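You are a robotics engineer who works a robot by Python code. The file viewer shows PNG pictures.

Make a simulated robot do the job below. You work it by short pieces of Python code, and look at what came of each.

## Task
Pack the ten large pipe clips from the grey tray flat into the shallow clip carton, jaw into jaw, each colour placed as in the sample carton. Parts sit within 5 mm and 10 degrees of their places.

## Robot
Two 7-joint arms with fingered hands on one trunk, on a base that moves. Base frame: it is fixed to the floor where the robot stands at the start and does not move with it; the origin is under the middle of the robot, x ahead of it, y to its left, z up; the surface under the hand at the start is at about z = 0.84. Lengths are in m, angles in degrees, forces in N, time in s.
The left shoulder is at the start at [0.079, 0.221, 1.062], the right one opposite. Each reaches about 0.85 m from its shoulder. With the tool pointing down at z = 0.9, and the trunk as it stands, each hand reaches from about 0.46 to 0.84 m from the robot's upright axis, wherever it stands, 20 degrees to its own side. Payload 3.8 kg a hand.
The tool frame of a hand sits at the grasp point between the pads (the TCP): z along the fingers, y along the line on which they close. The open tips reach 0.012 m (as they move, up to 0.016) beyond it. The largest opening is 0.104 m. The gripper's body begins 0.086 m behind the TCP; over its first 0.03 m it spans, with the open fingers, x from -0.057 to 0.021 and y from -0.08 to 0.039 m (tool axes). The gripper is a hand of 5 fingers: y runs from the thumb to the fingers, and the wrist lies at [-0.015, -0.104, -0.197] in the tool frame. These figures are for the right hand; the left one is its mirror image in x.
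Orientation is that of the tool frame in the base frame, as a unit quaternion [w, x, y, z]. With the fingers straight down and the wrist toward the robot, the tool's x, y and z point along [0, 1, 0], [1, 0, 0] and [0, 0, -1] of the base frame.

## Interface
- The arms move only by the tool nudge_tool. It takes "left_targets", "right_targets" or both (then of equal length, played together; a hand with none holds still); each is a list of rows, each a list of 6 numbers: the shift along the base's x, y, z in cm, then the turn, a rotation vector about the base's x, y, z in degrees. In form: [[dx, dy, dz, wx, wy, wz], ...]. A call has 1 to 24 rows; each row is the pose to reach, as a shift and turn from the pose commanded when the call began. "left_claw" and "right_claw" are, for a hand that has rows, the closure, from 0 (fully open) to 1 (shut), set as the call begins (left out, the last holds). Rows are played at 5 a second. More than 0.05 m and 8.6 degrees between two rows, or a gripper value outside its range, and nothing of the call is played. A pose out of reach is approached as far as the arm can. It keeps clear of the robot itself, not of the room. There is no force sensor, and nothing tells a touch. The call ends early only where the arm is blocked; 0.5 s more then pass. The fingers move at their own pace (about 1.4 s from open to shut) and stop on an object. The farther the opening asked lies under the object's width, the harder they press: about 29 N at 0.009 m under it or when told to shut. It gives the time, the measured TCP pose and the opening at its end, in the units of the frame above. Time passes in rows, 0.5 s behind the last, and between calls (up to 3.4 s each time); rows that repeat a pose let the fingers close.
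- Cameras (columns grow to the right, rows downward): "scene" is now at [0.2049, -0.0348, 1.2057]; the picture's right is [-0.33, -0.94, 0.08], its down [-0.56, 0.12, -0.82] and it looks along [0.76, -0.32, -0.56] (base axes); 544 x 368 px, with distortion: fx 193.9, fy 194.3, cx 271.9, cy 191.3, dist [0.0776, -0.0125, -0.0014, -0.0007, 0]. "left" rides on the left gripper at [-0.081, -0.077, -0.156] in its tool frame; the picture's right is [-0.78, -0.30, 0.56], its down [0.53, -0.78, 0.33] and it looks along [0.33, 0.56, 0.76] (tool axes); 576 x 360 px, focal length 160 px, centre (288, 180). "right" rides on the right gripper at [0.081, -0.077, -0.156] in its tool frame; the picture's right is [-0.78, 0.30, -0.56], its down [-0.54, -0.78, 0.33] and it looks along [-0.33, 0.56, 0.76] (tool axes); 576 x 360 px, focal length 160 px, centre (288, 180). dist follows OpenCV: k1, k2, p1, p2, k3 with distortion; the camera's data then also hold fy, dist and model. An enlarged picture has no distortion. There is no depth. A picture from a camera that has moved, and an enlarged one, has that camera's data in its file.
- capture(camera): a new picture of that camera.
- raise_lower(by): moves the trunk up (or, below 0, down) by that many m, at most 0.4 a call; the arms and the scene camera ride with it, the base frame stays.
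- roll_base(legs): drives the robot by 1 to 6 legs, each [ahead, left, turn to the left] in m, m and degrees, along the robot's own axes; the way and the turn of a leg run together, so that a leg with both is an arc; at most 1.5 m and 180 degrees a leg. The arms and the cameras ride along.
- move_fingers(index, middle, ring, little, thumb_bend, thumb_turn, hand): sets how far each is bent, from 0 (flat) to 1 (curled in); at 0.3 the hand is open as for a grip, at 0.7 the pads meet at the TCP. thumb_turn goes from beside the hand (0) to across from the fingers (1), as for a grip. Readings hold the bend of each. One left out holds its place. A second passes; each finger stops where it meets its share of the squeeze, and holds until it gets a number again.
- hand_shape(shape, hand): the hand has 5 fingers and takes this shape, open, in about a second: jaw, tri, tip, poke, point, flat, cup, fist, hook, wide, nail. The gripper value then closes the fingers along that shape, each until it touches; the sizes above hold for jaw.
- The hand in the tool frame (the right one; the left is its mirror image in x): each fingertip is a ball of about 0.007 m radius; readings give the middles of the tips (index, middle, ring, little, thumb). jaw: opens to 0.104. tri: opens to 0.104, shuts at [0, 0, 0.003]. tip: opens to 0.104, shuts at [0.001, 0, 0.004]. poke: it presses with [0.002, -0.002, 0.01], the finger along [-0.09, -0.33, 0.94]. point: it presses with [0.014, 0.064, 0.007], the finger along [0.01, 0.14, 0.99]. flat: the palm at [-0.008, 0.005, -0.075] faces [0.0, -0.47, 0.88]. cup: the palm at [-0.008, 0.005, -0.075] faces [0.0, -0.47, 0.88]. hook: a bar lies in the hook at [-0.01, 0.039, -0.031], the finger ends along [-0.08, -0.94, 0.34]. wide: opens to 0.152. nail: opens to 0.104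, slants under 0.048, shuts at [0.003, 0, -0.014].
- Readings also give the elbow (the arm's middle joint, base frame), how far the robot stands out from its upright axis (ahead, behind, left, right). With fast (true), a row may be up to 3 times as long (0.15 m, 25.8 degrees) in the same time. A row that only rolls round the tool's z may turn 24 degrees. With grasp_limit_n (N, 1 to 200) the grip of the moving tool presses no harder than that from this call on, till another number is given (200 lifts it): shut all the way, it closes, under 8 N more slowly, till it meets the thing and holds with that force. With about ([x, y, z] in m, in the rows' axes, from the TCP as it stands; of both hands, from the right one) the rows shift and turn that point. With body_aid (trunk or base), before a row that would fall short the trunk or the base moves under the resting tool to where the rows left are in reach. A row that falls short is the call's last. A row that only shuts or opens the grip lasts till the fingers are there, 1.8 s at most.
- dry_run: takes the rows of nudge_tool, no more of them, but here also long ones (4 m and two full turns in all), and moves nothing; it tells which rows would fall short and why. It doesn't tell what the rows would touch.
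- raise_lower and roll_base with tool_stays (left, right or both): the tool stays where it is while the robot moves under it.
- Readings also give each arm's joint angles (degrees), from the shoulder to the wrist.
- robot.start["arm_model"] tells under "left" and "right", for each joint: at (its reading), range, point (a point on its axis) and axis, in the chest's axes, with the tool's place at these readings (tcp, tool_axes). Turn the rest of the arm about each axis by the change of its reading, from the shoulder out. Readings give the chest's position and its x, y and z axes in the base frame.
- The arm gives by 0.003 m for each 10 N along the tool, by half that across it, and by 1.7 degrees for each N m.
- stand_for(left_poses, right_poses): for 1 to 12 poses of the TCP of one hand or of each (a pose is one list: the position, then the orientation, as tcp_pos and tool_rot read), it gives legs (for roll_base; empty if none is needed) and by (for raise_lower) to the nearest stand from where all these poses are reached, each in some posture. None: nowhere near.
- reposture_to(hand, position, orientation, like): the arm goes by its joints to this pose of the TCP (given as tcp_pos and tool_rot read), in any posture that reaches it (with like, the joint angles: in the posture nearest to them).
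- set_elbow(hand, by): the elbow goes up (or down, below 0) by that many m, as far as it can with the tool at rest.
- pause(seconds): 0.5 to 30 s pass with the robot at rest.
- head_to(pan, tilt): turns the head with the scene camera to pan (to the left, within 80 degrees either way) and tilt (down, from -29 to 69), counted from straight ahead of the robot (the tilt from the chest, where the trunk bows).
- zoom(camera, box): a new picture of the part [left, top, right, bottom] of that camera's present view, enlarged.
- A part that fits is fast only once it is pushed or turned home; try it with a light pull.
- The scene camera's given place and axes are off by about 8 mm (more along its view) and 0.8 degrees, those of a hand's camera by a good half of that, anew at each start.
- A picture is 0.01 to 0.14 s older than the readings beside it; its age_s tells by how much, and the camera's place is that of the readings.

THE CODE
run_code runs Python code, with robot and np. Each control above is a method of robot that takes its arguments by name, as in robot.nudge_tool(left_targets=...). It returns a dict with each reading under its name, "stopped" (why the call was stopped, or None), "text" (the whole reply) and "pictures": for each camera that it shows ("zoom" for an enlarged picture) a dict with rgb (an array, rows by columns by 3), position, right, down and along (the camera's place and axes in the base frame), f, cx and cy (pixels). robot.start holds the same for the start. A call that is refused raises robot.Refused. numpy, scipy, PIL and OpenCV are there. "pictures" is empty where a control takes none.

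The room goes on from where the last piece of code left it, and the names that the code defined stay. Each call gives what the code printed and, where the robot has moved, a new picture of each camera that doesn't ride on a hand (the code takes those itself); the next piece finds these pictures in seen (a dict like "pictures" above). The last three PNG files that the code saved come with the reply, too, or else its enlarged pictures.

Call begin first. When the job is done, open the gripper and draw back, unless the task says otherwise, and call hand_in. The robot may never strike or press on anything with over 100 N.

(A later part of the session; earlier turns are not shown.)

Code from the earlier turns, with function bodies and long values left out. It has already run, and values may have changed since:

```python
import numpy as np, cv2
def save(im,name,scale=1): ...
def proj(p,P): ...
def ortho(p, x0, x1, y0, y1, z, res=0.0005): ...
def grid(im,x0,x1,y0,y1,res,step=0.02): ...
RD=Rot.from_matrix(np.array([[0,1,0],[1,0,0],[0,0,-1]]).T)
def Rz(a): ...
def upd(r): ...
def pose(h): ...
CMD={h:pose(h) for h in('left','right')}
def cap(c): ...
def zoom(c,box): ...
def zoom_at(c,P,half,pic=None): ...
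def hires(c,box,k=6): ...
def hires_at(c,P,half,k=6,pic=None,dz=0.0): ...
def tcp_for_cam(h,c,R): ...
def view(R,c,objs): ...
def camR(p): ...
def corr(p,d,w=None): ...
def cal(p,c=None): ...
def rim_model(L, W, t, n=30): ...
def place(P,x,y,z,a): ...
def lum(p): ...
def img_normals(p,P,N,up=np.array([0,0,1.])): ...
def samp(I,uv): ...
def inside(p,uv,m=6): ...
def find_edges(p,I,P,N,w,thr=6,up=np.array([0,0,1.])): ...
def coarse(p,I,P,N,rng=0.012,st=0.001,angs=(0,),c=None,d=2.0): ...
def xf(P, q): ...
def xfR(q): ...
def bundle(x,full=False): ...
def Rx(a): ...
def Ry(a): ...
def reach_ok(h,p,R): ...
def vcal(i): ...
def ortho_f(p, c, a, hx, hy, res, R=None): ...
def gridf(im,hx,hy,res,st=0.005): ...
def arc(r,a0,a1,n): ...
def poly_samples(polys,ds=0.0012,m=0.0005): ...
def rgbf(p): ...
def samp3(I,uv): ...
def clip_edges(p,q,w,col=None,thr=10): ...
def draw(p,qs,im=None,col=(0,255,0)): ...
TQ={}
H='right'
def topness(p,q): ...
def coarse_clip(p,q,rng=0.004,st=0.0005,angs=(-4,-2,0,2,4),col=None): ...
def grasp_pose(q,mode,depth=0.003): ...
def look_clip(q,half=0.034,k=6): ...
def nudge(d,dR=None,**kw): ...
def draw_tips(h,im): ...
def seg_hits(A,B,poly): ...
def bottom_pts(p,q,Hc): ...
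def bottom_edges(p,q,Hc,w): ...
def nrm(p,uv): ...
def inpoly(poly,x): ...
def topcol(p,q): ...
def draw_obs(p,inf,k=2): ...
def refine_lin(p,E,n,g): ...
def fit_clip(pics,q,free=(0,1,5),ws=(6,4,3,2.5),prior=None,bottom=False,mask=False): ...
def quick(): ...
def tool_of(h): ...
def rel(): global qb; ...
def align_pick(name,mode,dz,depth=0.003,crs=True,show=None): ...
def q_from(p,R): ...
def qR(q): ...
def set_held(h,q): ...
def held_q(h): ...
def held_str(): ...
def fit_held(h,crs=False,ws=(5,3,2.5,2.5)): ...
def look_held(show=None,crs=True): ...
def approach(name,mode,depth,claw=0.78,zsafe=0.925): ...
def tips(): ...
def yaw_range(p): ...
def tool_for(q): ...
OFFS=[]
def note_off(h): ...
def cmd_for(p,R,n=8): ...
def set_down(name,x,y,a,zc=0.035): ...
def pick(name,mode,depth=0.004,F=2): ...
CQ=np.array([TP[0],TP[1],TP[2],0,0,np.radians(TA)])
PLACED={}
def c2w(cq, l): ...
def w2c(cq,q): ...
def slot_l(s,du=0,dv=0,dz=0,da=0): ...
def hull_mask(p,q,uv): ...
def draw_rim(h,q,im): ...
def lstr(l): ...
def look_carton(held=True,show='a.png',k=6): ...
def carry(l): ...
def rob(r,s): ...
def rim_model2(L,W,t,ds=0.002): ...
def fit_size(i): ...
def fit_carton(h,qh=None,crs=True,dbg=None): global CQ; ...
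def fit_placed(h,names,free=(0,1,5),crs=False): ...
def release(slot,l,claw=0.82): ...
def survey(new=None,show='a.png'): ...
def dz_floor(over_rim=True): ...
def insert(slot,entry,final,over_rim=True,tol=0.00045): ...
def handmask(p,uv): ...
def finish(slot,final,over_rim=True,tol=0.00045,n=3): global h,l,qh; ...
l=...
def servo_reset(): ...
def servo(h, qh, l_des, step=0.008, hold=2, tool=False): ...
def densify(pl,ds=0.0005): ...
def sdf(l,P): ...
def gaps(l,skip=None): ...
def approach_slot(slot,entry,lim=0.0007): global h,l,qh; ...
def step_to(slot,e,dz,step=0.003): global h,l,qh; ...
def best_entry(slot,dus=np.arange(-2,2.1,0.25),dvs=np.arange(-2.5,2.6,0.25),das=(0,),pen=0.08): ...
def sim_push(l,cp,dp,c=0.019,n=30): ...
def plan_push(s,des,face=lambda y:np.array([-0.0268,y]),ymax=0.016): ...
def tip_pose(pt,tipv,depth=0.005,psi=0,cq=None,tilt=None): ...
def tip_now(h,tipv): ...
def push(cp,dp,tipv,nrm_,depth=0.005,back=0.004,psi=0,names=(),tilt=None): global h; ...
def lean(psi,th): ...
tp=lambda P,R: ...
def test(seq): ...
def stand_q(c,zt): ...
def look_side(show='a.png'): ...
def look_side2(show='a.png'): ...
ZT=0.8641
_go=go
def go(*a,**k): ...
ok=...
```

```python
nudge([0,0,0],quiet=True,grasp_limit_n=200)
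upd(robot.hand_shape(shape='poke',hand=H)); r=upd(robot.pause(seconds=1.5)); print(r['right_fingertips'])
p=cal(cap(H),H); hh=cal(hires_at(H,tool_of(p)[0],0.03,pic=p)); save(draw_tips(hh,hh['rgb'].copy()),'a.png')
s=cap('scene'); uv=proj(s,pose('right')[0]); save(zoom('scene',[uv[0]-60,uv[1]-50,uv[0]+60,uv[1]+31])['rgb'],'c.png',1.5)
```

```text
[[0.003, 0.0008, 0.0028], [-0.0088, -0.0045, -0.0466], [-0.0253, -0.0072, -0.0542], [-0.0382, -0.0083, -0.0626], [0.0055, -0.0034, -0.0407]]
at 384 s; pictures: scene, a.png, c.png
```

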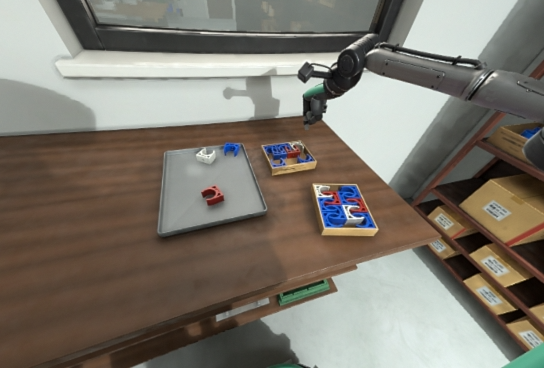

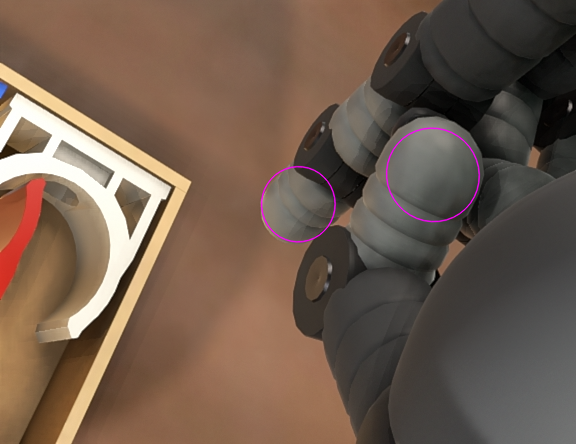

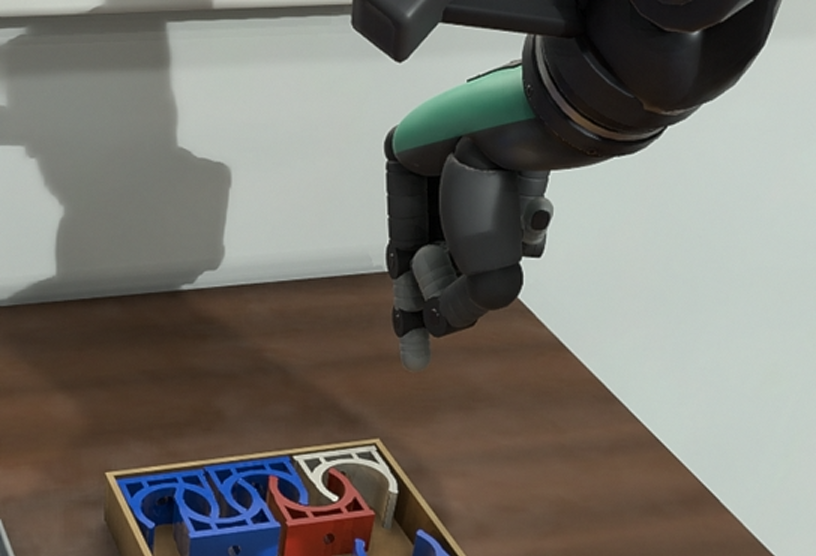

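```python
IXV=np.array([0.003,0.001,0.003])
def bore_push(s,des,over=0.0003,r=0.0065):
    l_=PLACED[s]; cp,dp=plan_push(s,des,face=lambda y:np.array([-np.sqrt(0.0159**2-y*y),y]),ymax=0.011)
    n_=(cp-l_[:2]); n_/=np.linalg.norm(n_); dp=dp*(1+over/np.linalg.norm(dp))
    push(cp-n_*r,dp,IXV,n_,depth=0.004,back=0.004); PLACED[s]=des
bore_push('P2',slot_l('P2',0.0006,-0.0007))
bore_push('P0',slot_l('P0',-0.0006,-0.0007))
hs=survey(); fit_placed(hs,['P0','P2'],crs=True); best_entry('P1')
```

```text
P2 contact y mm -3.5 at [ 46.  -42.5] push [ 1.4 -1. ] [-0.  0.  0.]
  carton [ 0.6427 -0.2672  0.8645] [-4.000e-02 -4.000e-02 -9.211e+01] {'n': 392, 'med': 0.08}
  tip [ 43.9 -33.2  11.5] want [ 43.7 -32.3]
  move mm [  0.9   0.1 -15.5] [ 0.1 -0.  -0.2] off [ 1.2 -1.5 -0.8  0.1  0.3  0.2]
  carton [ 0.6404 -0.2658  0.8652] [-4.000e-02  2.000e-02 -9.207e+01] {'n': 366, 'med': 0.08}
  tip [ 44.  -32.4  -3. ]
  move mm [-3.9 -0.6 -0.6] [0.1 0.  0.2] off [ 1.  -1.7  0.3 -0.   0.3 -0.1]
  move mm [-1.2 -1.6  0. ] [ 0. -0.  0.] off [ 1.  -1.7  0.3 -0.   0.3 -0.1]
  carton [ 0.641  -0.2672  0.8653] [-5.000e-02 -4.000e-02 -9.212e+01] {'n': 374, 'med': 0.07}
  tip [ 46.1 -36.8  -3.4] want [ 46.3 -37.3]
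  move mm [ 2.7  0.5 -0.3] [0.1 0.  0.1] off [ 1.6 -1.5  0.5 -0.1  0.2 -0.3]
P0 contact y mm 0.7 at [-44.2 -43. ] push [-0.5 -0.9] [ 0. -0. -0.]
  carton [ 0.6418 -0.2658  0.8653] [ 3.000e-02  8.000e-02 -9.204e+01] {'n': 212, 'med': 0.1}
  tip [-42.5 -33.1  12.6] want [-43.7 -32.5]
  move mm [  0.7   1.1 -16.6] [ 0.1 -0.   0.3] off [-0.  -0.5  1.1  0.1  0.3 -0.2]
  carton [ 0.6416 -0.2659  0.8661] [ 6.000e-02  4.000e-02 -9.214e+01] {'n': 214, 'med': 0.11}
  tip [-43.9 -32.2  -4.3]
  move mm [-4.2  0.2  0.2] [ 0.1 -0.  -0.1] off [ 0.3 -0.3  0.8 -0.1  0.3  0.1]
  move mm [-1.1  0.7  0. ] [0. 0. 0.] off [ 0.3 -0.3  0.8 -0.1  0.3  0.1]
  carton [ 0.6402 -0.2668  0.8649] [-6.000e-02  8.000e-02 -9.216e+01] {'n': 201, 'med': 0.11}
  tip [-44.6 -37.   -4.1] want [-44.6 -37.6]
  move mm [ 2.7 -0.2  0. ] [ 0.1  0.  -0.1] off [ 0.8 -0.4  0.8 -0.2  0.3  0.2]
  carton [ 0.6406 -0.268   0.8658] [-1.300e-01  2.000e-02 -9.204e+01] {'n': 488, 'med': 0.05}
  F0 du -0.73 dv -0.64 dz -0.00 tilt 0.0 -0.0 da -0.13 203 0.3
  F2 du 0.66 dv 0.76 dz 0.00 tilt -0.0 -0.0 da 0.26 209 0.15
  F1 du -0.56 dv 0.95 dz 0.00 tilt -0.0 -0.0 da 0.14 205 0.27
  f1 du 0.28 dv 1.27 dz 0.00 tilt -0.0 -0.0 da -0.54 205 0.28
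  f0 du -1.57 dv 2.22 dz 0.00 tilt 0.0 0.0 da -0.95 201 0.28
  P0 du -0.40 dv -0.82 dz -0.00 tilt -0.0 0.0 da 0.38 170 0.41
  P2 du -0.36 dv -0.60 dz 0.00 tilt -0.0 -0.0 da -0.48 201 0.35
  P0 du -0.40 dv -0.82 dz -0.00 tilt 0.0 -0.0 da 0.36 170 0.41
  P2 du -0.36 dv -0.60 dz 0.00 tilt 0.0 -0.0 da -0.48 201 0.35
best [ 1.0833e+00 -5.0000e-04  5.0000e-04  0.0000e+00] {'wall': 1.3, 'P0': 1.1, 'P2': 1.3}
at 399 s; pictures: scene, b.png, a.png
```

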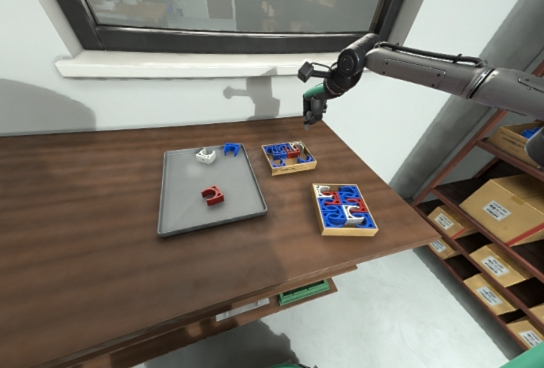

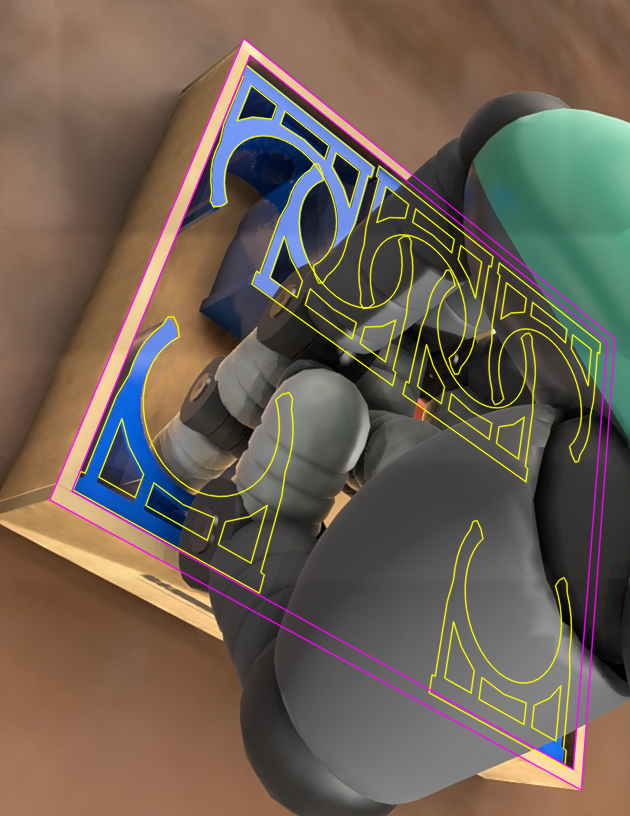

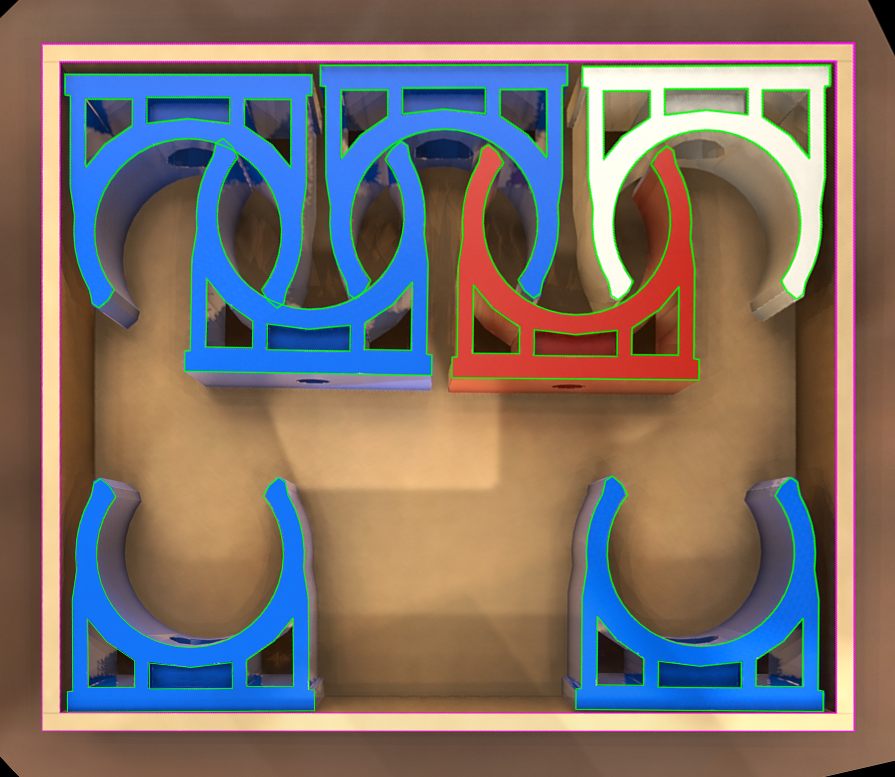

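```python
upd(robot.hand_shape(shape='tip',hand=H)); nudge([0,0,0.01],claw=0.78,hold=4,quiet=True)
ok=pick('r2','index')
if ok:
    e=(-0.0004,0.0042); approach_slot('P1',e)
    ok=step_to('P1',e,0.0175) and step_to('P1',e,dz_floor(True)+0.0008); print(ok,tips())
```

```text
r2 n 224 0.2 q [ 0.5388 -0.0199  0.8645] 105.4 d mm [ 0.6  0.7 -0.8] dR [ 0.5  0.2 -0.1]
r2 n 225 0.26 q [ 0.5388 -0.0194  0.8633] 105.5 d mm [-0.1  0.3 -0.4] dR [-0.3 -0.1 -0. ]
  before: pinch top in tool mm [ 0.  -0.2 -0.1]  yaw 90.0 tilt x -0.0 y 0.3
w 0.0045 idx [ 1.4 10.2  5. ] mid [ -8.1  -4.6 -49.8] th [  0.2 -13.1   2.8]
  held: pinch top in tool mm [-0.1 -0.9 -0.1]  yaw 87.8 tilt x -0.1 y 0.1 n 197 0.18
  held: pinch top in tool mm [-0.1 -0.9 -0. ]  yaw 87.9 tilt x -0.2 y -0.2 n 194 0.19
  held: pinch top in tool mm [ 0.5 -1.  -0.2]  yaw 93.3 tilt x -0.9 y 1.3 n 197 0.18
  held: pinch top in tool mm [-0.  -0.9 -0.3]  yaw 89.5 tilt x -0.7 y 2.0 n 190 0.15
w 0.0062 idx [1.  8.8 4.8] mid [ -8.3  -3.9 -51.5] th [  0.2 -13.9   2.6]
  held: pinch top in tool mm [ 0.2 -1.2  0.2]  yaw 90.7 tilt x -0.9 y -0.6 n 156 0.19
  carton [ 0.641  -0.2677  0.8662] [-4.000e-02 -0.000e+00 -9.207e+01] {'n': 276, 'med': 0.08}
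  clip in carton: u 0.89 v -23.27 dz 29.96 tilt 2.3 0.0 yaw 88.77
planned gaps {'wall': 5.0, 'P0': 1.9, 'P2': 1.7}
  move mm [ 0.2  0.9 -5.3] [0.  2.3 1.2] off [-0.2 -1.5  1.5  0.   0.7 -0.1]
  held: pinch top in tool mm [ 0.2 -1.2  0.2]  yaw 90.7 tilt x -0.9 y -0.4 n 158 0.2
  carton [ 0.641  -0.2689  0.865 ] [-8.000e-02 -0.000e+00 -9.203e+01] {'n': 271, 'med': 0.07}
  clip in carton: u -0.27 v -22.91 dz 24.76 tilt -0.1 -0.0 yaw 90.03
  gaps {'P0': 2.1, 'P2': 1.7}
  move mm [-0.1  0.1 -6.8] [ 0.  -0.1 -0. ] off [-0.  -1.6  2.5 -0.   0.5 -0. ]
  held: pinch top in tool mm [ 0.1 -1.1  0.3]  yaw 90.8 tilt x -0.8 y -0.6 n 166 0.21
  carton [ 0.6406 -0.2655  0.8672] [ 6.000e-02 -1.000e-02 -9.202e+01] {'n': 267, 'med': 0.08}
  clip in carton: u 0.53 v -22.72 dz 17.57 tilt 0.2 -0.1 yaw 90.01
  gaps {'P0': 2.9, 'P2': 1.2}
  move mm [-0.2  0.4 -4. ] [0.1 0.2 0. ] off [ 0.2 -2.5  2.2 -0.   0.6  0. ]
  held: pinch top in tool mm [ 0.1 -1.1  0.2]  yaw 90.3 tilt x -0.9 y -0.2 n 148 0.23
  carton [ 0.64  -0.267  0.865] [-3.000e-02 -0.000e+00 -9.208e+01] {'n': 265, 'med': 0.08}
  clip in carton: u -0.09 v -23.15 dz 13.15 tilt -0.3 -0.0 yaw 90.48
  gaps {'wall': 4.7, 'P0': 2.1, 'P2': 1.3}
True w 0.0043 idx [1.  8.8 4.8] mid [ -8.3  -3.9 -51.5] th [  0.5 -14.    3. ]
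at 420 s; pictures: scene, a.png
```

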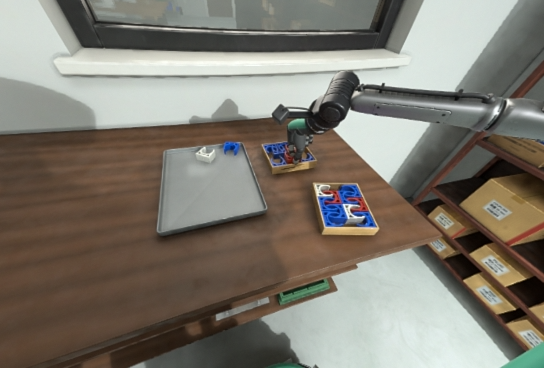

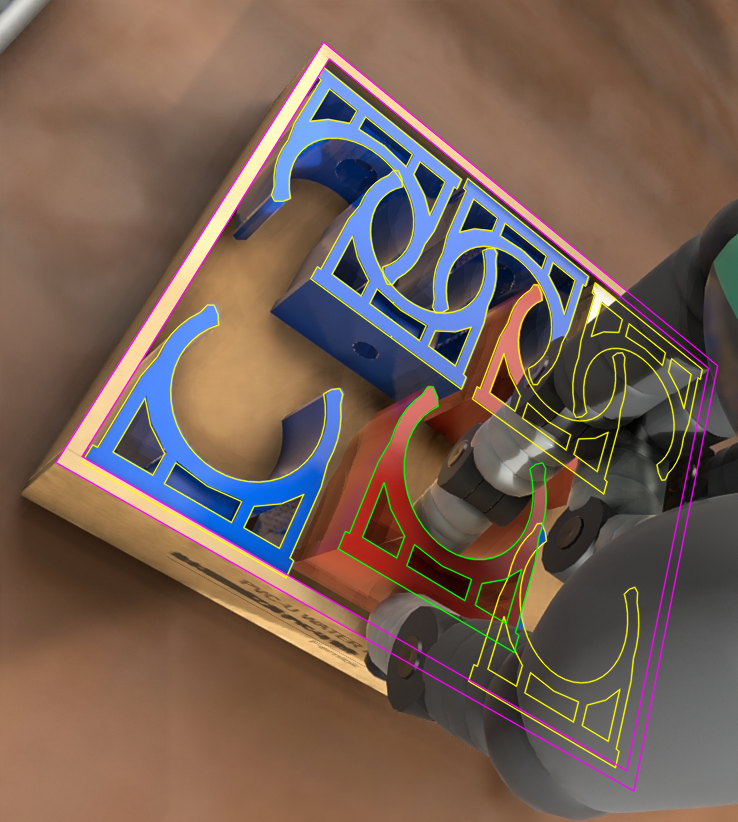

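```python
ok=step_to('P1',(-0.0005,0.0007),dz_floor(True)+0.0008,step=0.0015); print(ok,tips())
if ok:
    release('P1',l,claw=0.8); hs=survey('P1')
```

```text
move mm [-3.5  0.4  0.1] [-0.  -0.4 -0.5] off [-0.1 -2.4  1.8 -0.1  0.4  0. ]
  held: pinch top in tool mm [ 0.4 -1.4 -0.7]  yaw 90.0 tilt x -1.1 y 1.8 n 140 0.3
  carton [ 0.6408 -0.2667  0.8653] [-5.000e-02 -0.000e+00 -9.203e+01] {'n': 252, 'med': 0.08}
  clip in carton: u -1.04 v -27.55 dz 13.22 tilt -2.2 0.2 yaw 90.21
  gaps {'wall': -0.3, 'P0': 0.6, 'P2': 1.8}
True w 0.0043 idx [1.  8.8 4.8] mid [ -8.3  -3.9 -51.5] th [ -0.3 -13.2   3. ]
w 0.0206 idx [ 0.6 17.   3.8] mid [ -8.8  -4.  -48.4] th [ -0.1 -18.2   3.2]
  carton [ 0.6406 -0.2669  0.8643] [-1.000e-02 -1.000e-02 -9.213e+01] {'n': 488, 'med': 0.06}
  P1 du -0.41 dv -0.30 dz -0.00 tilt -0.0 -0.0 da -0.87 206 0.41
  P1 du -0.42 dv -0.42 dz 0.24 tilt 2.9 -0.3 da -0.85 201 0.31
  F0 du -0.73 dv -0.62 dz -0.00 tilt -0.0 -0.0 da -0.13 203 0.27
  F2 du 0.66 dv 0.75 dz 0.00 tilt -0.0 -0.0 da 0.25 209 0.14
  F1 du -0.55 dv 0.94 dz -0.00 tilt 0.0 -0.0 da 0.17 202 0.27
  f1 du 0.31 dv 1.27 dz -0.00 tilt 0.0 0.0 da -0.65 207 0.28
  f0 du -1.56 dv 2.22 dz -0.00 tilt -0.0 -0.0 da -0.95 201 0.25
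  P0 du -0.41 dv -0.82 dz 0.00 tilt 0.0 -0.0 da 0.40 178 0.42
  P2 du -0.35 dv -0.59 dz -0.00 tilt -0.0 0.0 da -0.52 197 0.38
  P1 du -0.41 dv -0.30 dz -0.00 tilt -0.0 -0.0 da -0.87 206 0.41
at 426 s; pictures: scene, a.png
```

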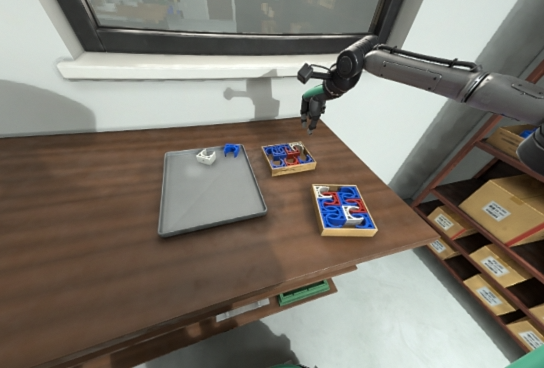

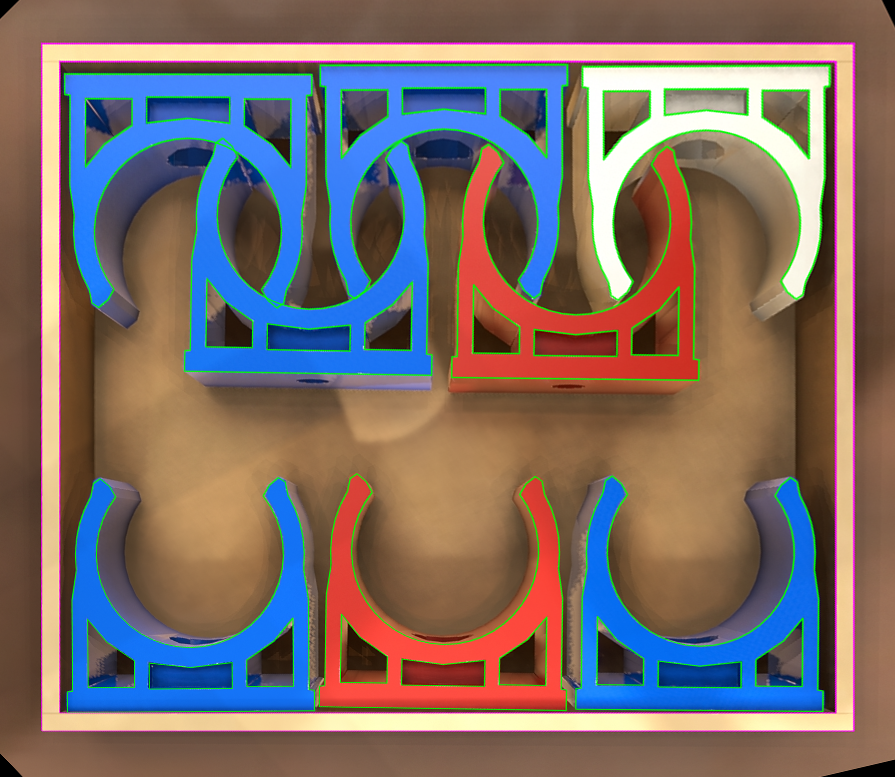

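```python
def second_view(cpos=[0.50,-0.26,1.07],R=None):
    R=Rz(10)*RD if R is None else R
    p=tcp_for_cam(H,cpos,R); go(H,*cmd_for(p,R),step=0.03,hold=1,quiet=True)
    h2,_,_=look_carton(held=False,show=None); return h2,CQ.copy()
def to_carton(h,cq):
    # the same picture with its camera expressed in the carton's frame
    Mi=xfR(cq).T; o=dict(h); o.update(position=Mi@(h['position']-cq[:3]),right=Mi@h['right'],down=Mi@h['down'],along=Mi@h['along']); return o
def stereo(pics,names):
    out={}
    for s in names:
        l_,inf=fit_clip(pics,PLACED[s],free=range(6),ws=(5,3,2.5),mask=True); d=l_-slot_l(s); d[5]=(d[5]+np.pi)%(2*np.pi)-np.pi; out[s]=l_
        print('  %s du %.2f dv %.2f dz %.2f tilt %.1f %.1f da %.2f'%(s,*(d[:3]*1000),*np.degrees(d[3:])),inf['n'],inf['med'])
    return out
A=to_carton(hs,CQ); h2,cq2=second_view(); B=to_carton(h2,cq2); save(h2['rgb'],'b.png')
o=stereo([A,B],list(PLACED))
ok=pick('w1','index')
if ok: set_down('w1',0.55,-0.04,-85)
```

```text
carton [ 0.6403 -0.2676  0.8659] [ 7.000e-02  6.000e-02 -9.216e+01] {'n': 410, 'med': 0.09}
  F0 du -0.68 dv -0.69 dz 0.36 tilt -0.3 -0.1 da -0.14 409 0.2
  F2 du 0.58 dv 0.63 dz 0.41 tilt -0.2 0.2 da 0.23 346 0.12
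  F1 du -0.56 dv 0.90 dz 0.20 tilt -0.1 0.1 da 0.13 410 0.2
  f1 du 0.28 dv 1.22 dz 0.22 tilt -0.3 0.0 da -0.65 414 0.2
  f0 du -1.54 dv 2.18 dz 0.19 tilt -0.3 0.1 da -0.93 404 0.19
  P0 du -0.37 dv -0.78 dz 0.28 tilt -0.2 -0.4 da 0.37 356 0.36
  P2 du -0.40 dv -0.55 dz 0.17 tilt -0.3 0.2 da -0.54 377 0.34
  P1 du -0.43 dv -0.23 dz 0.08 tilt -0.1 -0.2 da -0.86 377 0.35
w1 n 44 0.65 q [ 0.7143 -0.0343  0.8639] -35.6 d mm [ 1.9  2.6 -0.2] dR [-0.3 -0.4  2.2]
w1 n 38 0.62 q [ 0.7127 -0.0338  0.8621] -39.1 d mm [ 2.1  1.4 -4.3] dR [ 0.   0.2 -3.5]
w1 n 157 0.26 q [ 0.7107 -0.038   0.8631] -37.8 d mm [-3.6 -4.3  2.4] dR [-0.2 -0.2  1.4]
  before: pinch top in tool mm [-5.7 -0.6 -2.9]  yaw 88.6 tilt x 0.0 y -0.3
w 0.0068 idx [ 1.3 10.6  5.2] mid [ -8.8  -3.9 -50.7] th [  0.  -11.9   2.2]
  held: pinch top in tool mm [-4.7  1.5 -3.4]  yaw 82.2 tilt x 0.5 y 1.1 n 147 0.21
  held: pinch top in tool mm [-4.4  1.6 -3.9]  yaw 82.4 tilt x -0.5 y 3.7 n 140 0.16
  held: pinch top in tool mm [-4.3  1.3 -4. ]  yaw 82.5 tilt x -0.7 y 2.9 n 148 0.14
  held: pinch top in tool mm [-4.1  0.7 -3.7]  yaw 83.9 tilt x -1.0 y 0.4 n 119 0.13
w 0.0053 idx [ 1.3 10.6  5.2] mid [ -8.8  -3.9 -50.7] th [  0.  -11.9   2.2]
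  held: pinch top in tool mm [-4.2  1.  -3.5]  yaw 80.8 tilt x -1.4 y 1.6 n 163 0.23
  held: pinch top in tool mm [-4.2  0.9 -3.5]  yaw 80.9 tilt x -1.3 y 1.6 n 148 0.19
z above 4.5
  held: pinch top in tool mm [-4.3  1.  -3.3]  yaw 80.9 tilt x -1.3 y 1.3 n 147 0.2
z above -1.3
w 0.0231 idx [ 0.3 18.9  3.9] mid [ -9.   -4.1 -46.8] th [  0.1 -19.8   2.5]
w1 now [ 0.5497 -0.0395  0.8636] -86.0 204 shift mm [-0.9  1.3] -1.1
at 446 s; pictures: scene, b.png, a.png
```

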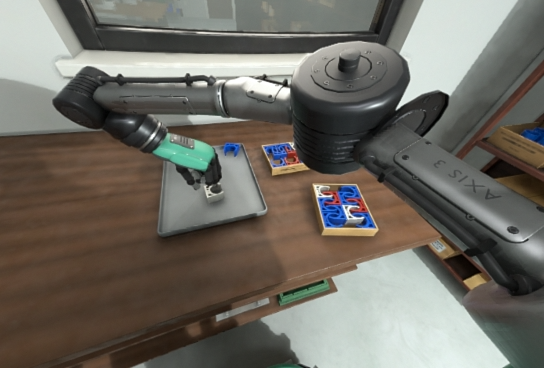

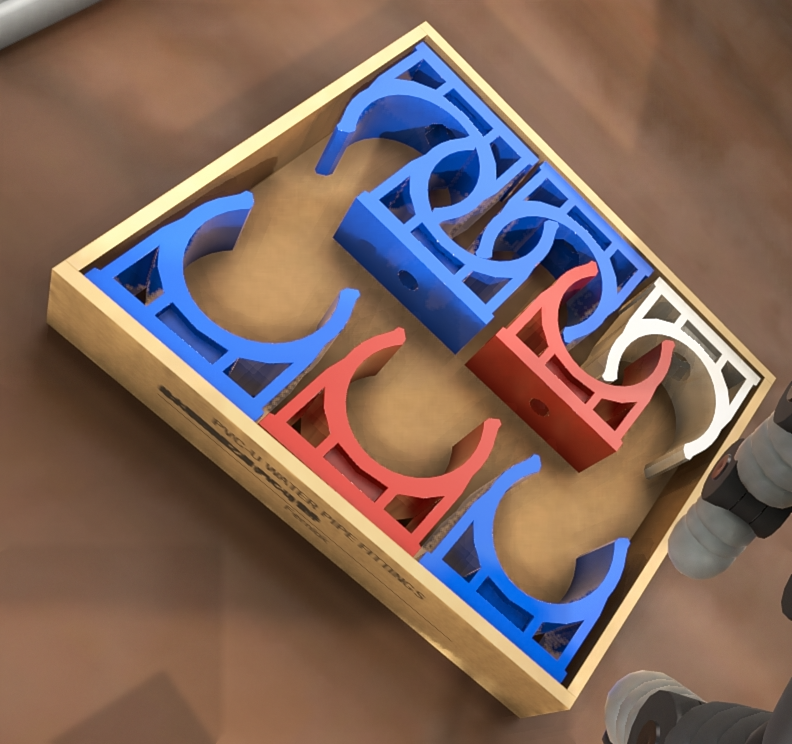

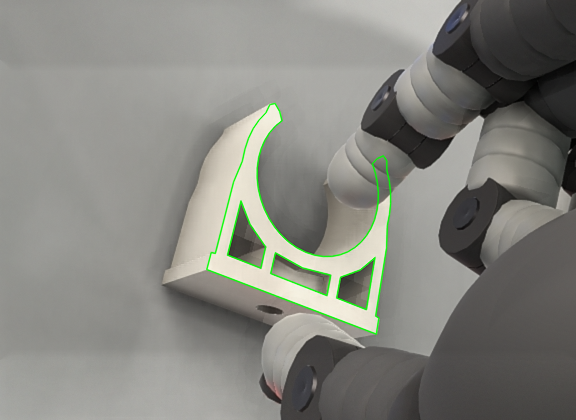

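```python
for s in o: PLACED[s]=o[s].copy(); PLACED[s][3:5]=0
ZC=-0.0017
for s in PLACED: PLACED[s][2]=ZC
def align_pick(name,mode,dz,depth=0.003,crs=True,show='a.png'):
    q0=TQ[name].copy(); q0[2]=ZT; q0[3:5]=0; h=look_clip(q0,half=0.032)
    starts=[q0,coarse_clip(h,q0,rng=0.004,col=topcol(h,q0))[0]]+[q0+[a,b,0,0,0,0] for a in(-0.0012,0.0012) for b in(-0.0012,0.0012)]
    best=None
    for i,q in enumerate(starts):
        q,inf=fit_clip([h],q,ws=(5,3),mask=True,bottom=True); q,inf=fit_clip([h],q,free=(0,1,2,5),ws=(3,2.5),bottom=True,mask=True)
        if best is None or inf['n']>best[1]['n']: best=(q,inf)
        if best[1]['n']>170: break
    q,inf=best; save(draw(h,[q]),show,1.5)
    if inf['n']<110: raise RuntimeError('poor fit %d'%inf['n'])
    TQ[name]=q
    gp,gR,a=grasp_pose(q,mode,depth); gp[2]+=q[2]-ZT; pm,Rm=tool_of(h)
    d=gp+[0,0,dz]-pm; dR=gR*Rm.inv()
    print(name,'n',inf['n'],inf['med'],'q',q[:3].round(4),np.degrees(q[5]).round(1),'d mm',(d*1000).round(1),'dR',np.degrees(dR.as_rotvec()).round(1))
    return d,dR,h
e0=best_entry('p0',das=(-1,-0.5,0,0.5,1)); e1=best_entry('p1',das=(-1,-0.5,0,0.5,1))
ok=pick('w1','thumb')
```

```text
best [ 2.0824e+00  2.0000e-04  5.0000e-04 -5.0000e-01] {'f1': 2.1, 'f0': 2.3, 'P0': 2.2, 'P1': 2.2}
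best [ 1.7126  0.      0.     -1.    ] {'f1': 1.9, 'f0': 4.5, 'P2': 1.8, 'P1': 1.7}
STOPPED None ['right hand out of reach, approached as far as the arm can: row 5 (row 5: joint 3, 6 at its end (1 is at the shoulder); short by 0.001 m and 8.0 degrees)']
Traceback (most recent call last):
  File "code73", line 21, in <module>
    ok=pick('w1','thumb')
  File "code30", line 3, in pick
    approach(name,mode,depth)
    ~~~~~~~~^^^^^^^^^^^^^^^^^
  File "code25", line 6, in approach
    go(H,[gp[0],gp[1],zsafe],gR,claw=claw,quiet=True)
    ~~^^^^^^^^^^^^^^^^^^^^^^^^^^^^^^^^^^^^^^^^^^^^^^^
  File "code66", line 5, in go
    if r.get('bad'): raise RuntimeError('move fell short')
                     ^^^^^^^^^^^^^^^^^^^^^^^^^^^^^^^^^^^^^
RuntimeError: move fell short
at 449 s; pictures: scene
```

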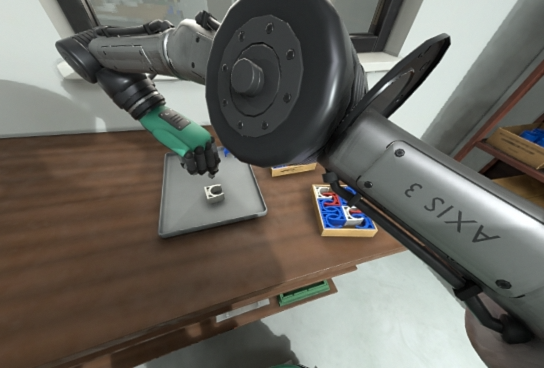

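```python
print(np.degrees(np.arctan2(*CMD[H][1].apply([0,1,0])[[1,0]])))
go(H,[0.55,-0.03,0.925],Rz(-60)*RD); go(H,[0.55,-0.03,0.925],Rz(20)*RD,hold=1)
OFFS.clear(); note_off(cal(cap(H),H))
ok=pick('w1','thumb')
```

```text
-125.26813256078643
right at [ 0.5497 -0.0308  0.9249] err mm [-0.3 -0.8 -0.1] deg [-0.1 -0.3  0.1] w 0.0231 t 450.8
right at [ 0.5503 -0.0291  0.9257] err mm [0.3 0.9 0.7] deg [ 0.1 -0.2  0. ] w 0.0231 t 453.3
w1 n 192 0.18 q [ 0.5497 -0.0397  0.8639] -86.0 d mm [0.7 1.5 0.1] dR [-0.1 -0.3  0. ]
w1 n 202 0.18 q [ 0.5508 -0.0408  0.8633] -86.1 d mm [ 0.1 -0.8  0.2] dR [ 0.  0. -0.]
w1 n 201 0.18 q [ 0.5498 -0.0387  0.8626] -86.0 d mm [-0.7  0.3  0.5] dR [ 0.   0.1 -0. ]
  before: pinch top in tool mm [ 0.6 -0.2 -1. ]  yaw -90.0 tilt x -0.1 y -0.0
w 0.0057 idx [ 0.7 10.2  3.8] mid [ -9.7  -3.3 -51. ] th [  0.5 -11.7   3.3]
  held: pinch top in tool mm [ 0.6  0.6 -1. ]  yaw -91.0 tilt x -0.1 y 0.2 n 193 0.2
  held: pinch top in tool mm [ 0.7  0.6 -1. ]  yaw -91.2 tilt x 0.2 y 0.1 n 171 0.13
  held: pinch top in tool mm [ 0.7  0.6 -1. ]  yaw -91.2 tilt x 0.1 y 0.1 n 170 0.15
  held: pinch top in tool mm [ 0.9  0.7 -1.1]  yaw -89.6 tilt x 0.0 y 1.0 n 177 0.17
w 0.0067 idx [ 0.7 10.2  3.8] mid [ -9.7  -3.3 -51. ] th [  0.5 -11.7   3.3]
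at 463 s; pictures: scene, a.png
```

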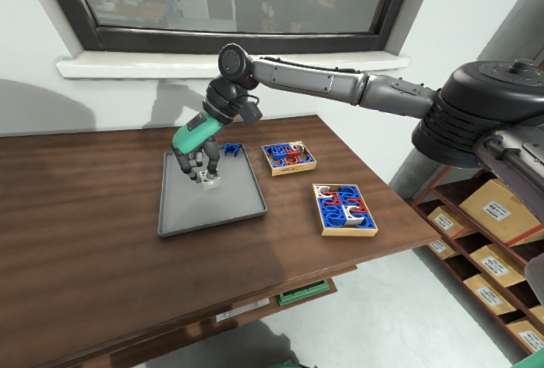

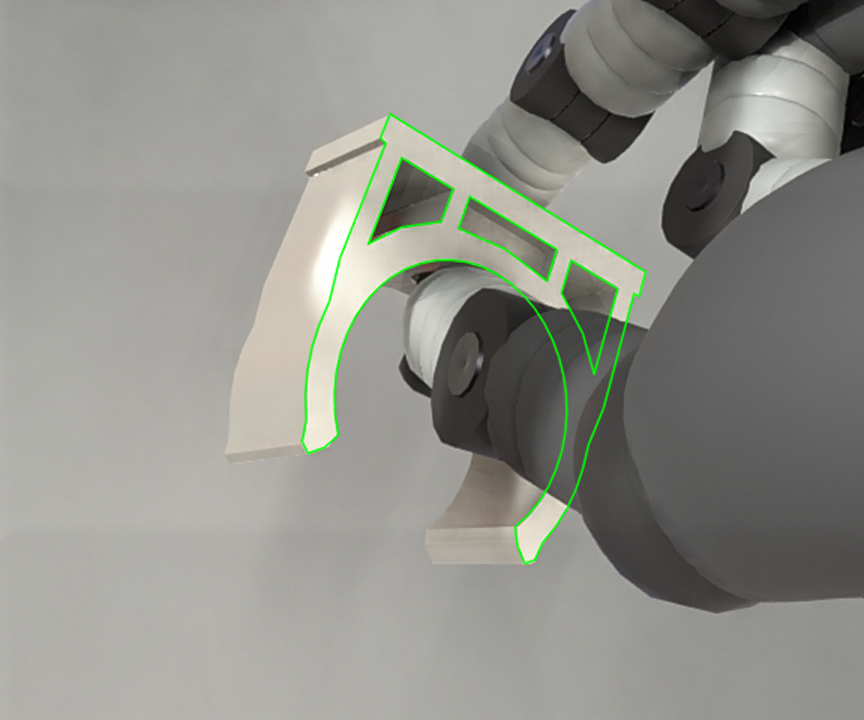

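```python
e=(-0.0008,0.0006,-0.7); approach_slot('p0',e)
ok=step_to('p0',e,0.0175) and step_to('p0',e,dz_floor(False)-0.0003); print(ok,tips())
```

```text
held: pinch top in tool mm [ 1.   0.6 -1.2]  yaw -89.5 tilt x -0.0 y 1.0 n 137 0.15
  carton [ 0.6409 -0.2671  0.8653] [-7.000e-02  9.000e-02 -9.204e+01] {'n': 296, 'med': 0.1}
  clip in carton: u -21.77 v -28.60 dz 29.02 tilt 0.0 0.3 yaw -91.10
planned gaps {'f1': 2.7, 'f0': 2.3, 'P0': 2.8, 'P1': 1.8}
  move mm [ 2.   0.8 -5.2] [-0.3  0.   0.4] off [-1.1 -0.8 -0.9  0.3 -0.1 -0.1]
  held: pinch top in tool mm [ 1.   0.6 -1.3]  yaw -89.5 tilt x -0.0 y 1.1 n 136 0.15
  carton [ 0.6415 -0.2669  0.8657] [-6.000e-02  2.000e-02 -9.208e+01] {'n': 295, 'med': 0.09}
  clip in carton: u -22.60 v -26.11 dz 24.45 tilt -0.0 0.3 yaw -90.58
  gaps {'f1': 2.5, 'f0': 1.8, 'P0': 3.3, 'P1': 2.1}
  move mm [-0.3 -0.1 -6.7] [-0.2 -0.  -0.1] off [-0.6 -0.7 -0.3  0.6 -0.2 -0. ]
  held: pinch top in tool mm [ 0.9  0.7 -1.1]  yaw -89.5 tilt x -0.1 y 1.2 n 148 0.18
  carton [ 0.6417 -0.2663  0.8661] [-4.000e-02  4.000e-02 -9.207e+01] {'n': 294, 'med': 0.1}
  clip in carton: u -22.13 v -26.36 dz 17.16 tilt -0.3 -0.0 yaw -90.53
  gaps {'f1': 2.3, 'f0': 2.1, 'P0': 2.7, 'P1': 2.1}
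  move mm [-0.1  0.2 -4.3] [-0.1 -0.2 -0.1] off [-0.6 -1.  -0.8  0.4  0.1  0. ]
  held: pinch top in tool mm [ 0.5  0.3 -1.4]  yaw -93.8 tilt x -0.0 y 1.0 n 151 0.2
  carton [ 0.6418 -0.2666  0.8658] [-2.000e-02  1.000e-02 -9.209e+01] {'n': 292, 'med': 0.09}
  clip in carton: u -20.59 v -26.93 dz 13.69 tilt 0.4 -0.3 yaw -86.24
  gaps {'f1': 2.0, 'f0': 1.0, 'P0': 0.4, 'P1': 2.5}
MOVED IN HAND 0.002072919478519803 4.2721527787262845
False w 0.0070 idx [ 0.7 10.2  3.8] mid [ -9.7  -3.3 -51. ] th [ -1.  -11.8   3. ]
at 472 s; pictures: scene, a.png
```

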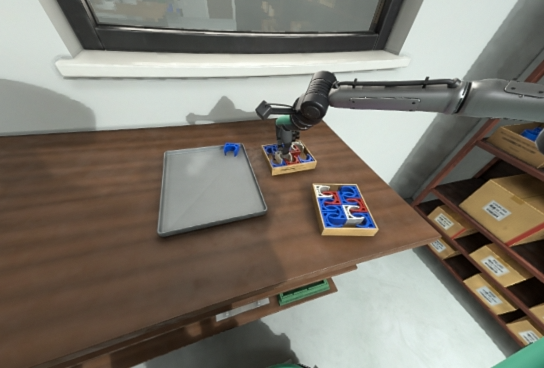

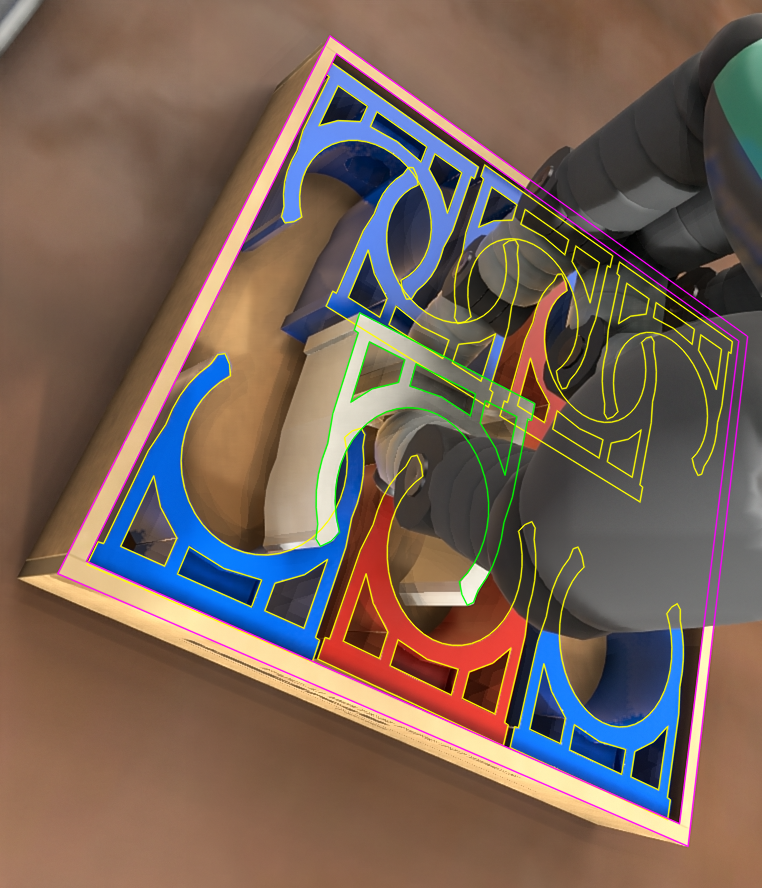

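```python
ok=step_to('p0',(-0.0008,0.0006,0.3),dz_floor(False)-0.0008); print(ok,tips())
if min(gaps(l).values())>0.2:
    release('p0',l,claw=0.8); hs=survey('p0'); best_entry('p1',das=(-2,-1.5,-1,-0.5,0,0.5,1))
```

```text
move mm [ 0.3  0.8 -0.8] [ 0.2  0.2 -3.3] off [-0.7 -0.7 -0.   0.3 -0.2  0.2]
  held: pinch top in tool mm [ 0.6  0.  -1.5]  yaw -93.5 tilt x -0.1 y 0.9 n 151 0.19
  carton [ 0.6411 -0.266   0.8654] [ 3.00e-02  2.00e-02 -9.21e+01] {'n': 294, 'med': 0.1}
  clip in carton: u -22.83 v -26.73 dz 13.65 tilt 0.3 0.0 yaw -89.96
  gaps {'f1': 3.0, 'f0': 2.0, 'P0': 2.9, 'P1': 1.6}
True w 0.0079 idx [0.9 9.7 3.2] mid [ -9.7  -3.3 -51. ] th [ -0.7 -13.1   3.1]
w 0.0222 idx [-0.4 17.8  3.4] mid [ -8.3  -2.9 -47.8] th [ -1.2 -19.6   2.7]
  carton [ 0.6399 -0.2639  0.8657] [-4.000e-02  3.000e-02 -9.259e+01] {'n': 488, 'med': 0.05}
  p0 du -0.62 dv 1.11 dz -0.00 tilt -0.0 0.0 da 1.26 208 0.18
  p0 du -0.63 dv 1.11 dz -0.06 tilt 0.0 -0.1 da 1.25 208 0.16
  F0 du -0.61 dv -0.33 dz 0.00 tilt -0.0 -0.0 da 0.24 205 0.32
  F2 du 0.61 dv 0.68 dz -0.00 tilt 0.0 0.0 da 0.25 209 0.16
  F1 du -0.64 dv 0.92 dz 0.00 tilt -0.0 0.0 da -0.10 203 0.33
  f1 du 0.27 dv 1.23 dz 0.00 tilt -0.0 -0.0 da -0.58 204 0.31
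  f0 du -1.34 dv 2.58 dz 0.00 tilt -0.0 0.0 da -1.03 200 0.24
  P0 du -0.81 dv 0.44 dz 0.00 tilt 0.0 -0.0 da 3.15 184 0.35
  P2 du -0.43 dv -0.61 dz -0.00 tilt 0.0 0.0 da -0.37 177 0.3
  P1 du -0.15 dv -0.69 dz -0.00 tilt -0.0 -0.0 da -0.32 169 0.41
  p0 du -0.62 dv 1.11 dz -0.00 tilt -0.0 -0.0 da 1.26 208 0.18
best [ 1.9824  0.      0.     -0.5   ] {'f1': 2.0, 'f0': 4.5, 'P2': 2.0, 'P1': 2.1, 'p0': 2.8}
at 477 s; pictures: scene, a.png
```

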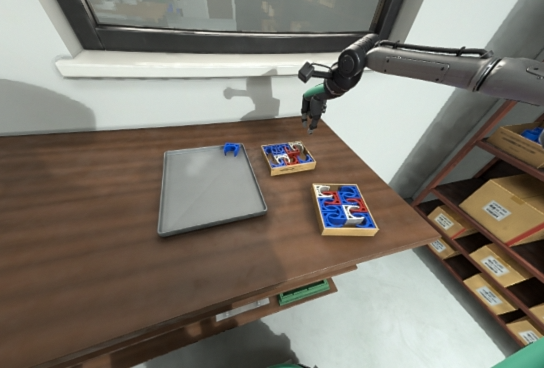

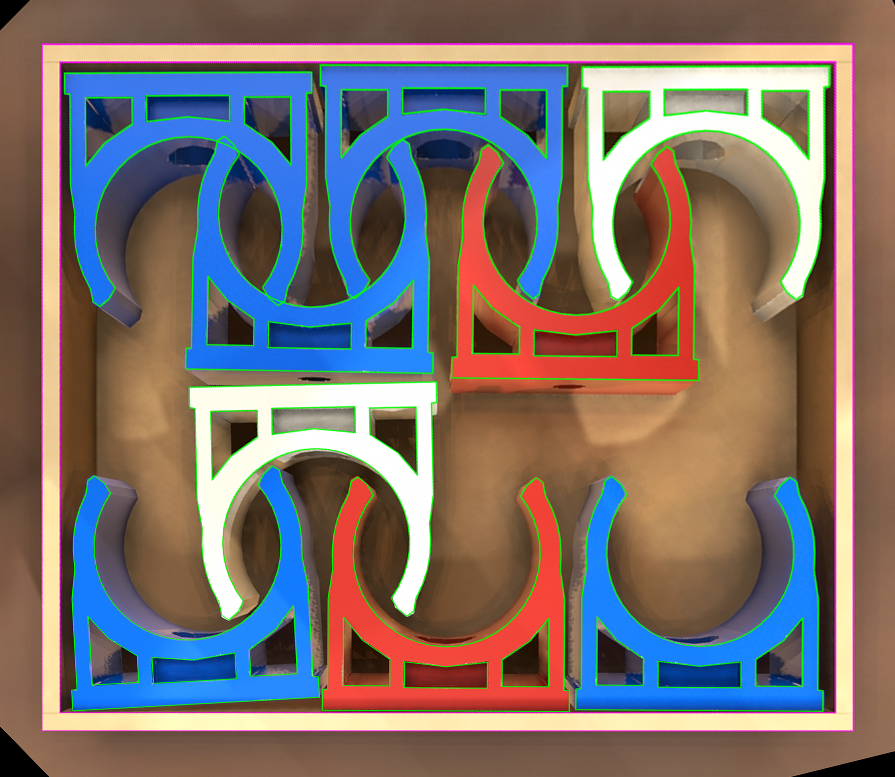

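```python
V2=[]
for cpos,R in(([0.66,-0.09,1.08],Rz(0)*RD),([0.56,-0.16,1.06],Rz(15)*RD)):
    p=tcp_for_cam(H,cpos,R); go(H,*cmd_for(p,R),hold=1,quiet=True); pp=cal(cap(H),H); v=cal(hires_at(H,[0.722,-0.11,0.855],0.045,pic=pp)); v['nomask']=True; V2.append(v)
q,inf=fit_clip(V2[:1],TQ['b2'],ws=(7,5,3),bottom=True); print(q,inf['n']); TQ['b2']=q
ims=[np.hstack([grid(ortho(v,0.68,0.77,-0.165,-0.075,z,0.0002),0.68,0.77,-0.165,-0.075,0.0002,0.01)[:450,:450] for v in V2]) for z in(0.851,0.856)]
save(np.vstack(ims),'a.png'); save(V2[1]['rgb'],'b.png',1.5)
```

```text
[ 0.71055858 -0.10389989  0.8648      0.          0.          2.70168862] 208
at 480 s; pictures: scene, a.png, b.png
```

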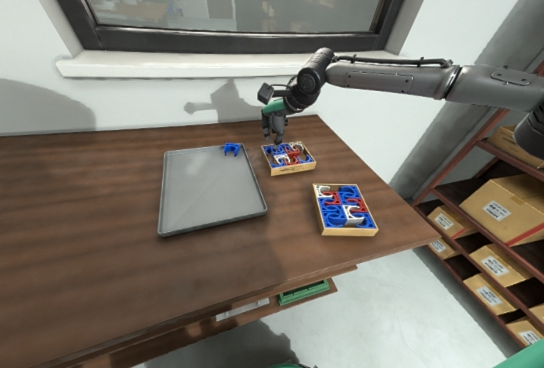

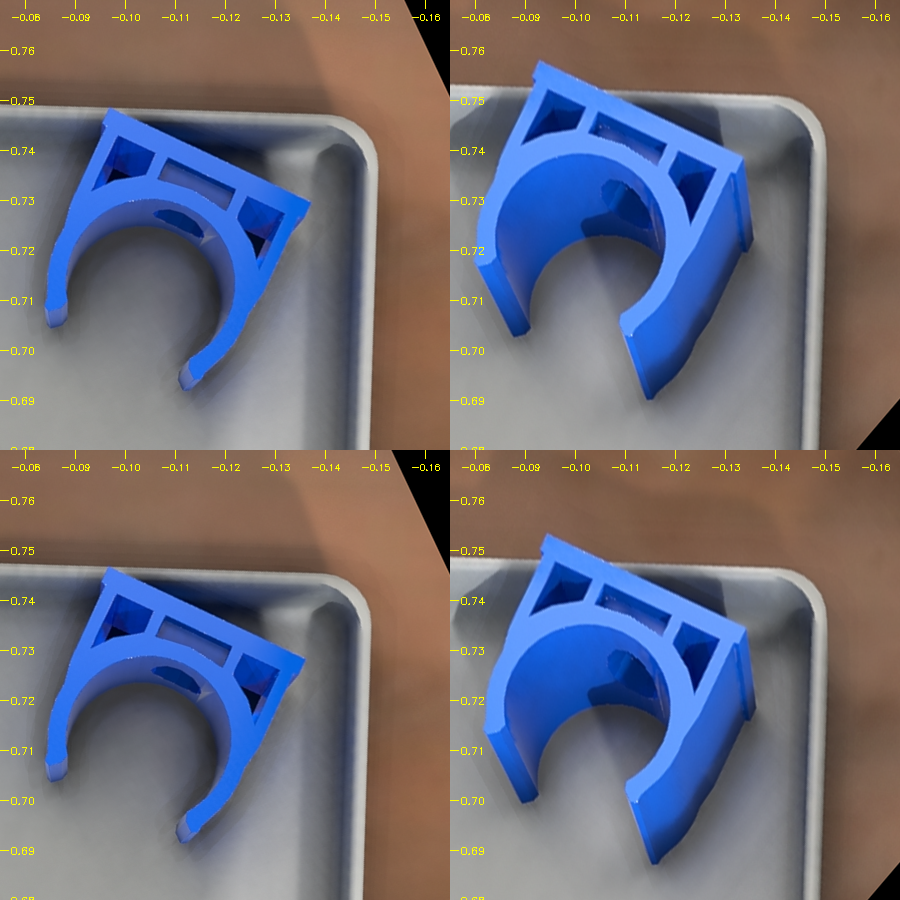

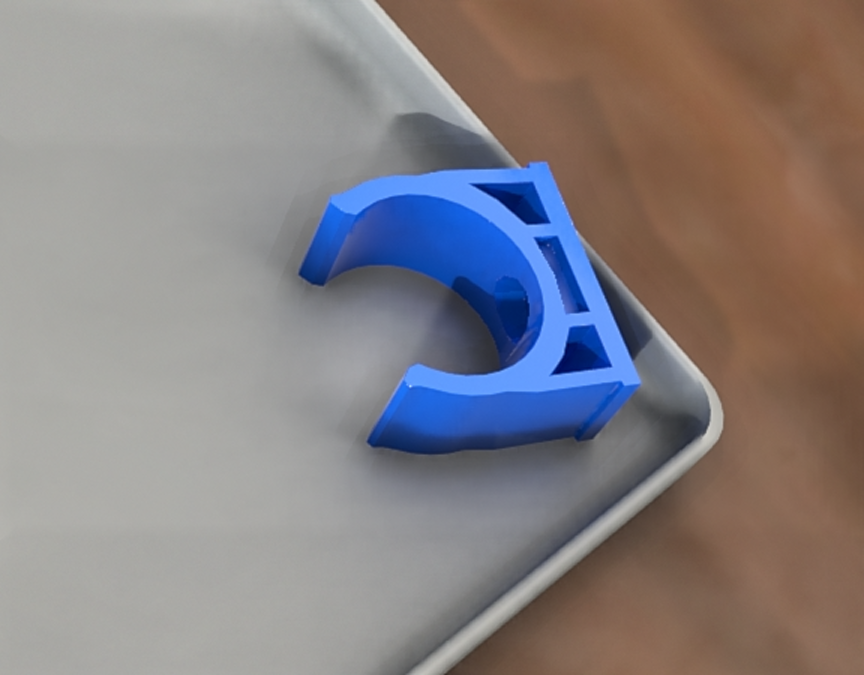

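```python
def side_pose(q,depth=0.005):
    R=Rz(np.degrees(q[5])-90)*RD; c=xf(np.array([[-0.006,0,-depth]]),q)[0]; return c-R.apply([0,-0.0015,0.0035]),R
q=TQ['b2'].copy(); q[2]=ZT; sp,sR=side_pose(q); print(sp,test([(sp+[0,0,0.05],sR),(sp,sR)]))
go(H,*cmd_for(sp+[0,0,0.05],sR),claw=0.53,hold=3); go(H,*cmd_for(sp+[0,0,0.018],sR),step=0.012,hold=1); print(tips())
def side_align(dz):
    q=TQ['b2'].copy(); hh=look_clip(q,half=0.04); hh['nomask']=True
    q,s=coarse_clip(hh,q); q,inf=fit_clip([hh],q,free=(0,1,2,5),ws=(5,3,2.5),bottom=True); TQ['b2']=q
    sp,sR=side_pose(q); pm,Rm=tool_of(hh); d=sp+[0,0,dz]-pm; print(inf['n'],q[:3].round(4),(d*1000).round(1)); save(draw_tips(hh,draw(hh,[q])),'a.png'); return d,sR*Rm.inv(),inf['n']
d,dR,n=side_align(0.018)
```

```text
[ 0.71662611 -0.10509782  0.8626    ] every row is in reach
right at [ 0.716  -0.1057  0.9126] err mm [-0.7 -0.8 -0. ] deg [0.2 0.4 0.1] w 0.0479 t 481.9
right at [ 0.7165 -0.1063  0.8794] err mm [-0.2 -1.4 -1.2] deg [0.2 0.4 0.1] w 0.0479 t 483.0
w 0.0479 idx [-0.4 30.9  4.2] mid [ -8.4  -3.  -46.1] th [ -0.8 -31.9   3.1]
216 [ 0.712  -0.1043  0.8641] [1.6 0.5 1.4]
at 483 s; pictures: scene, a.png
```

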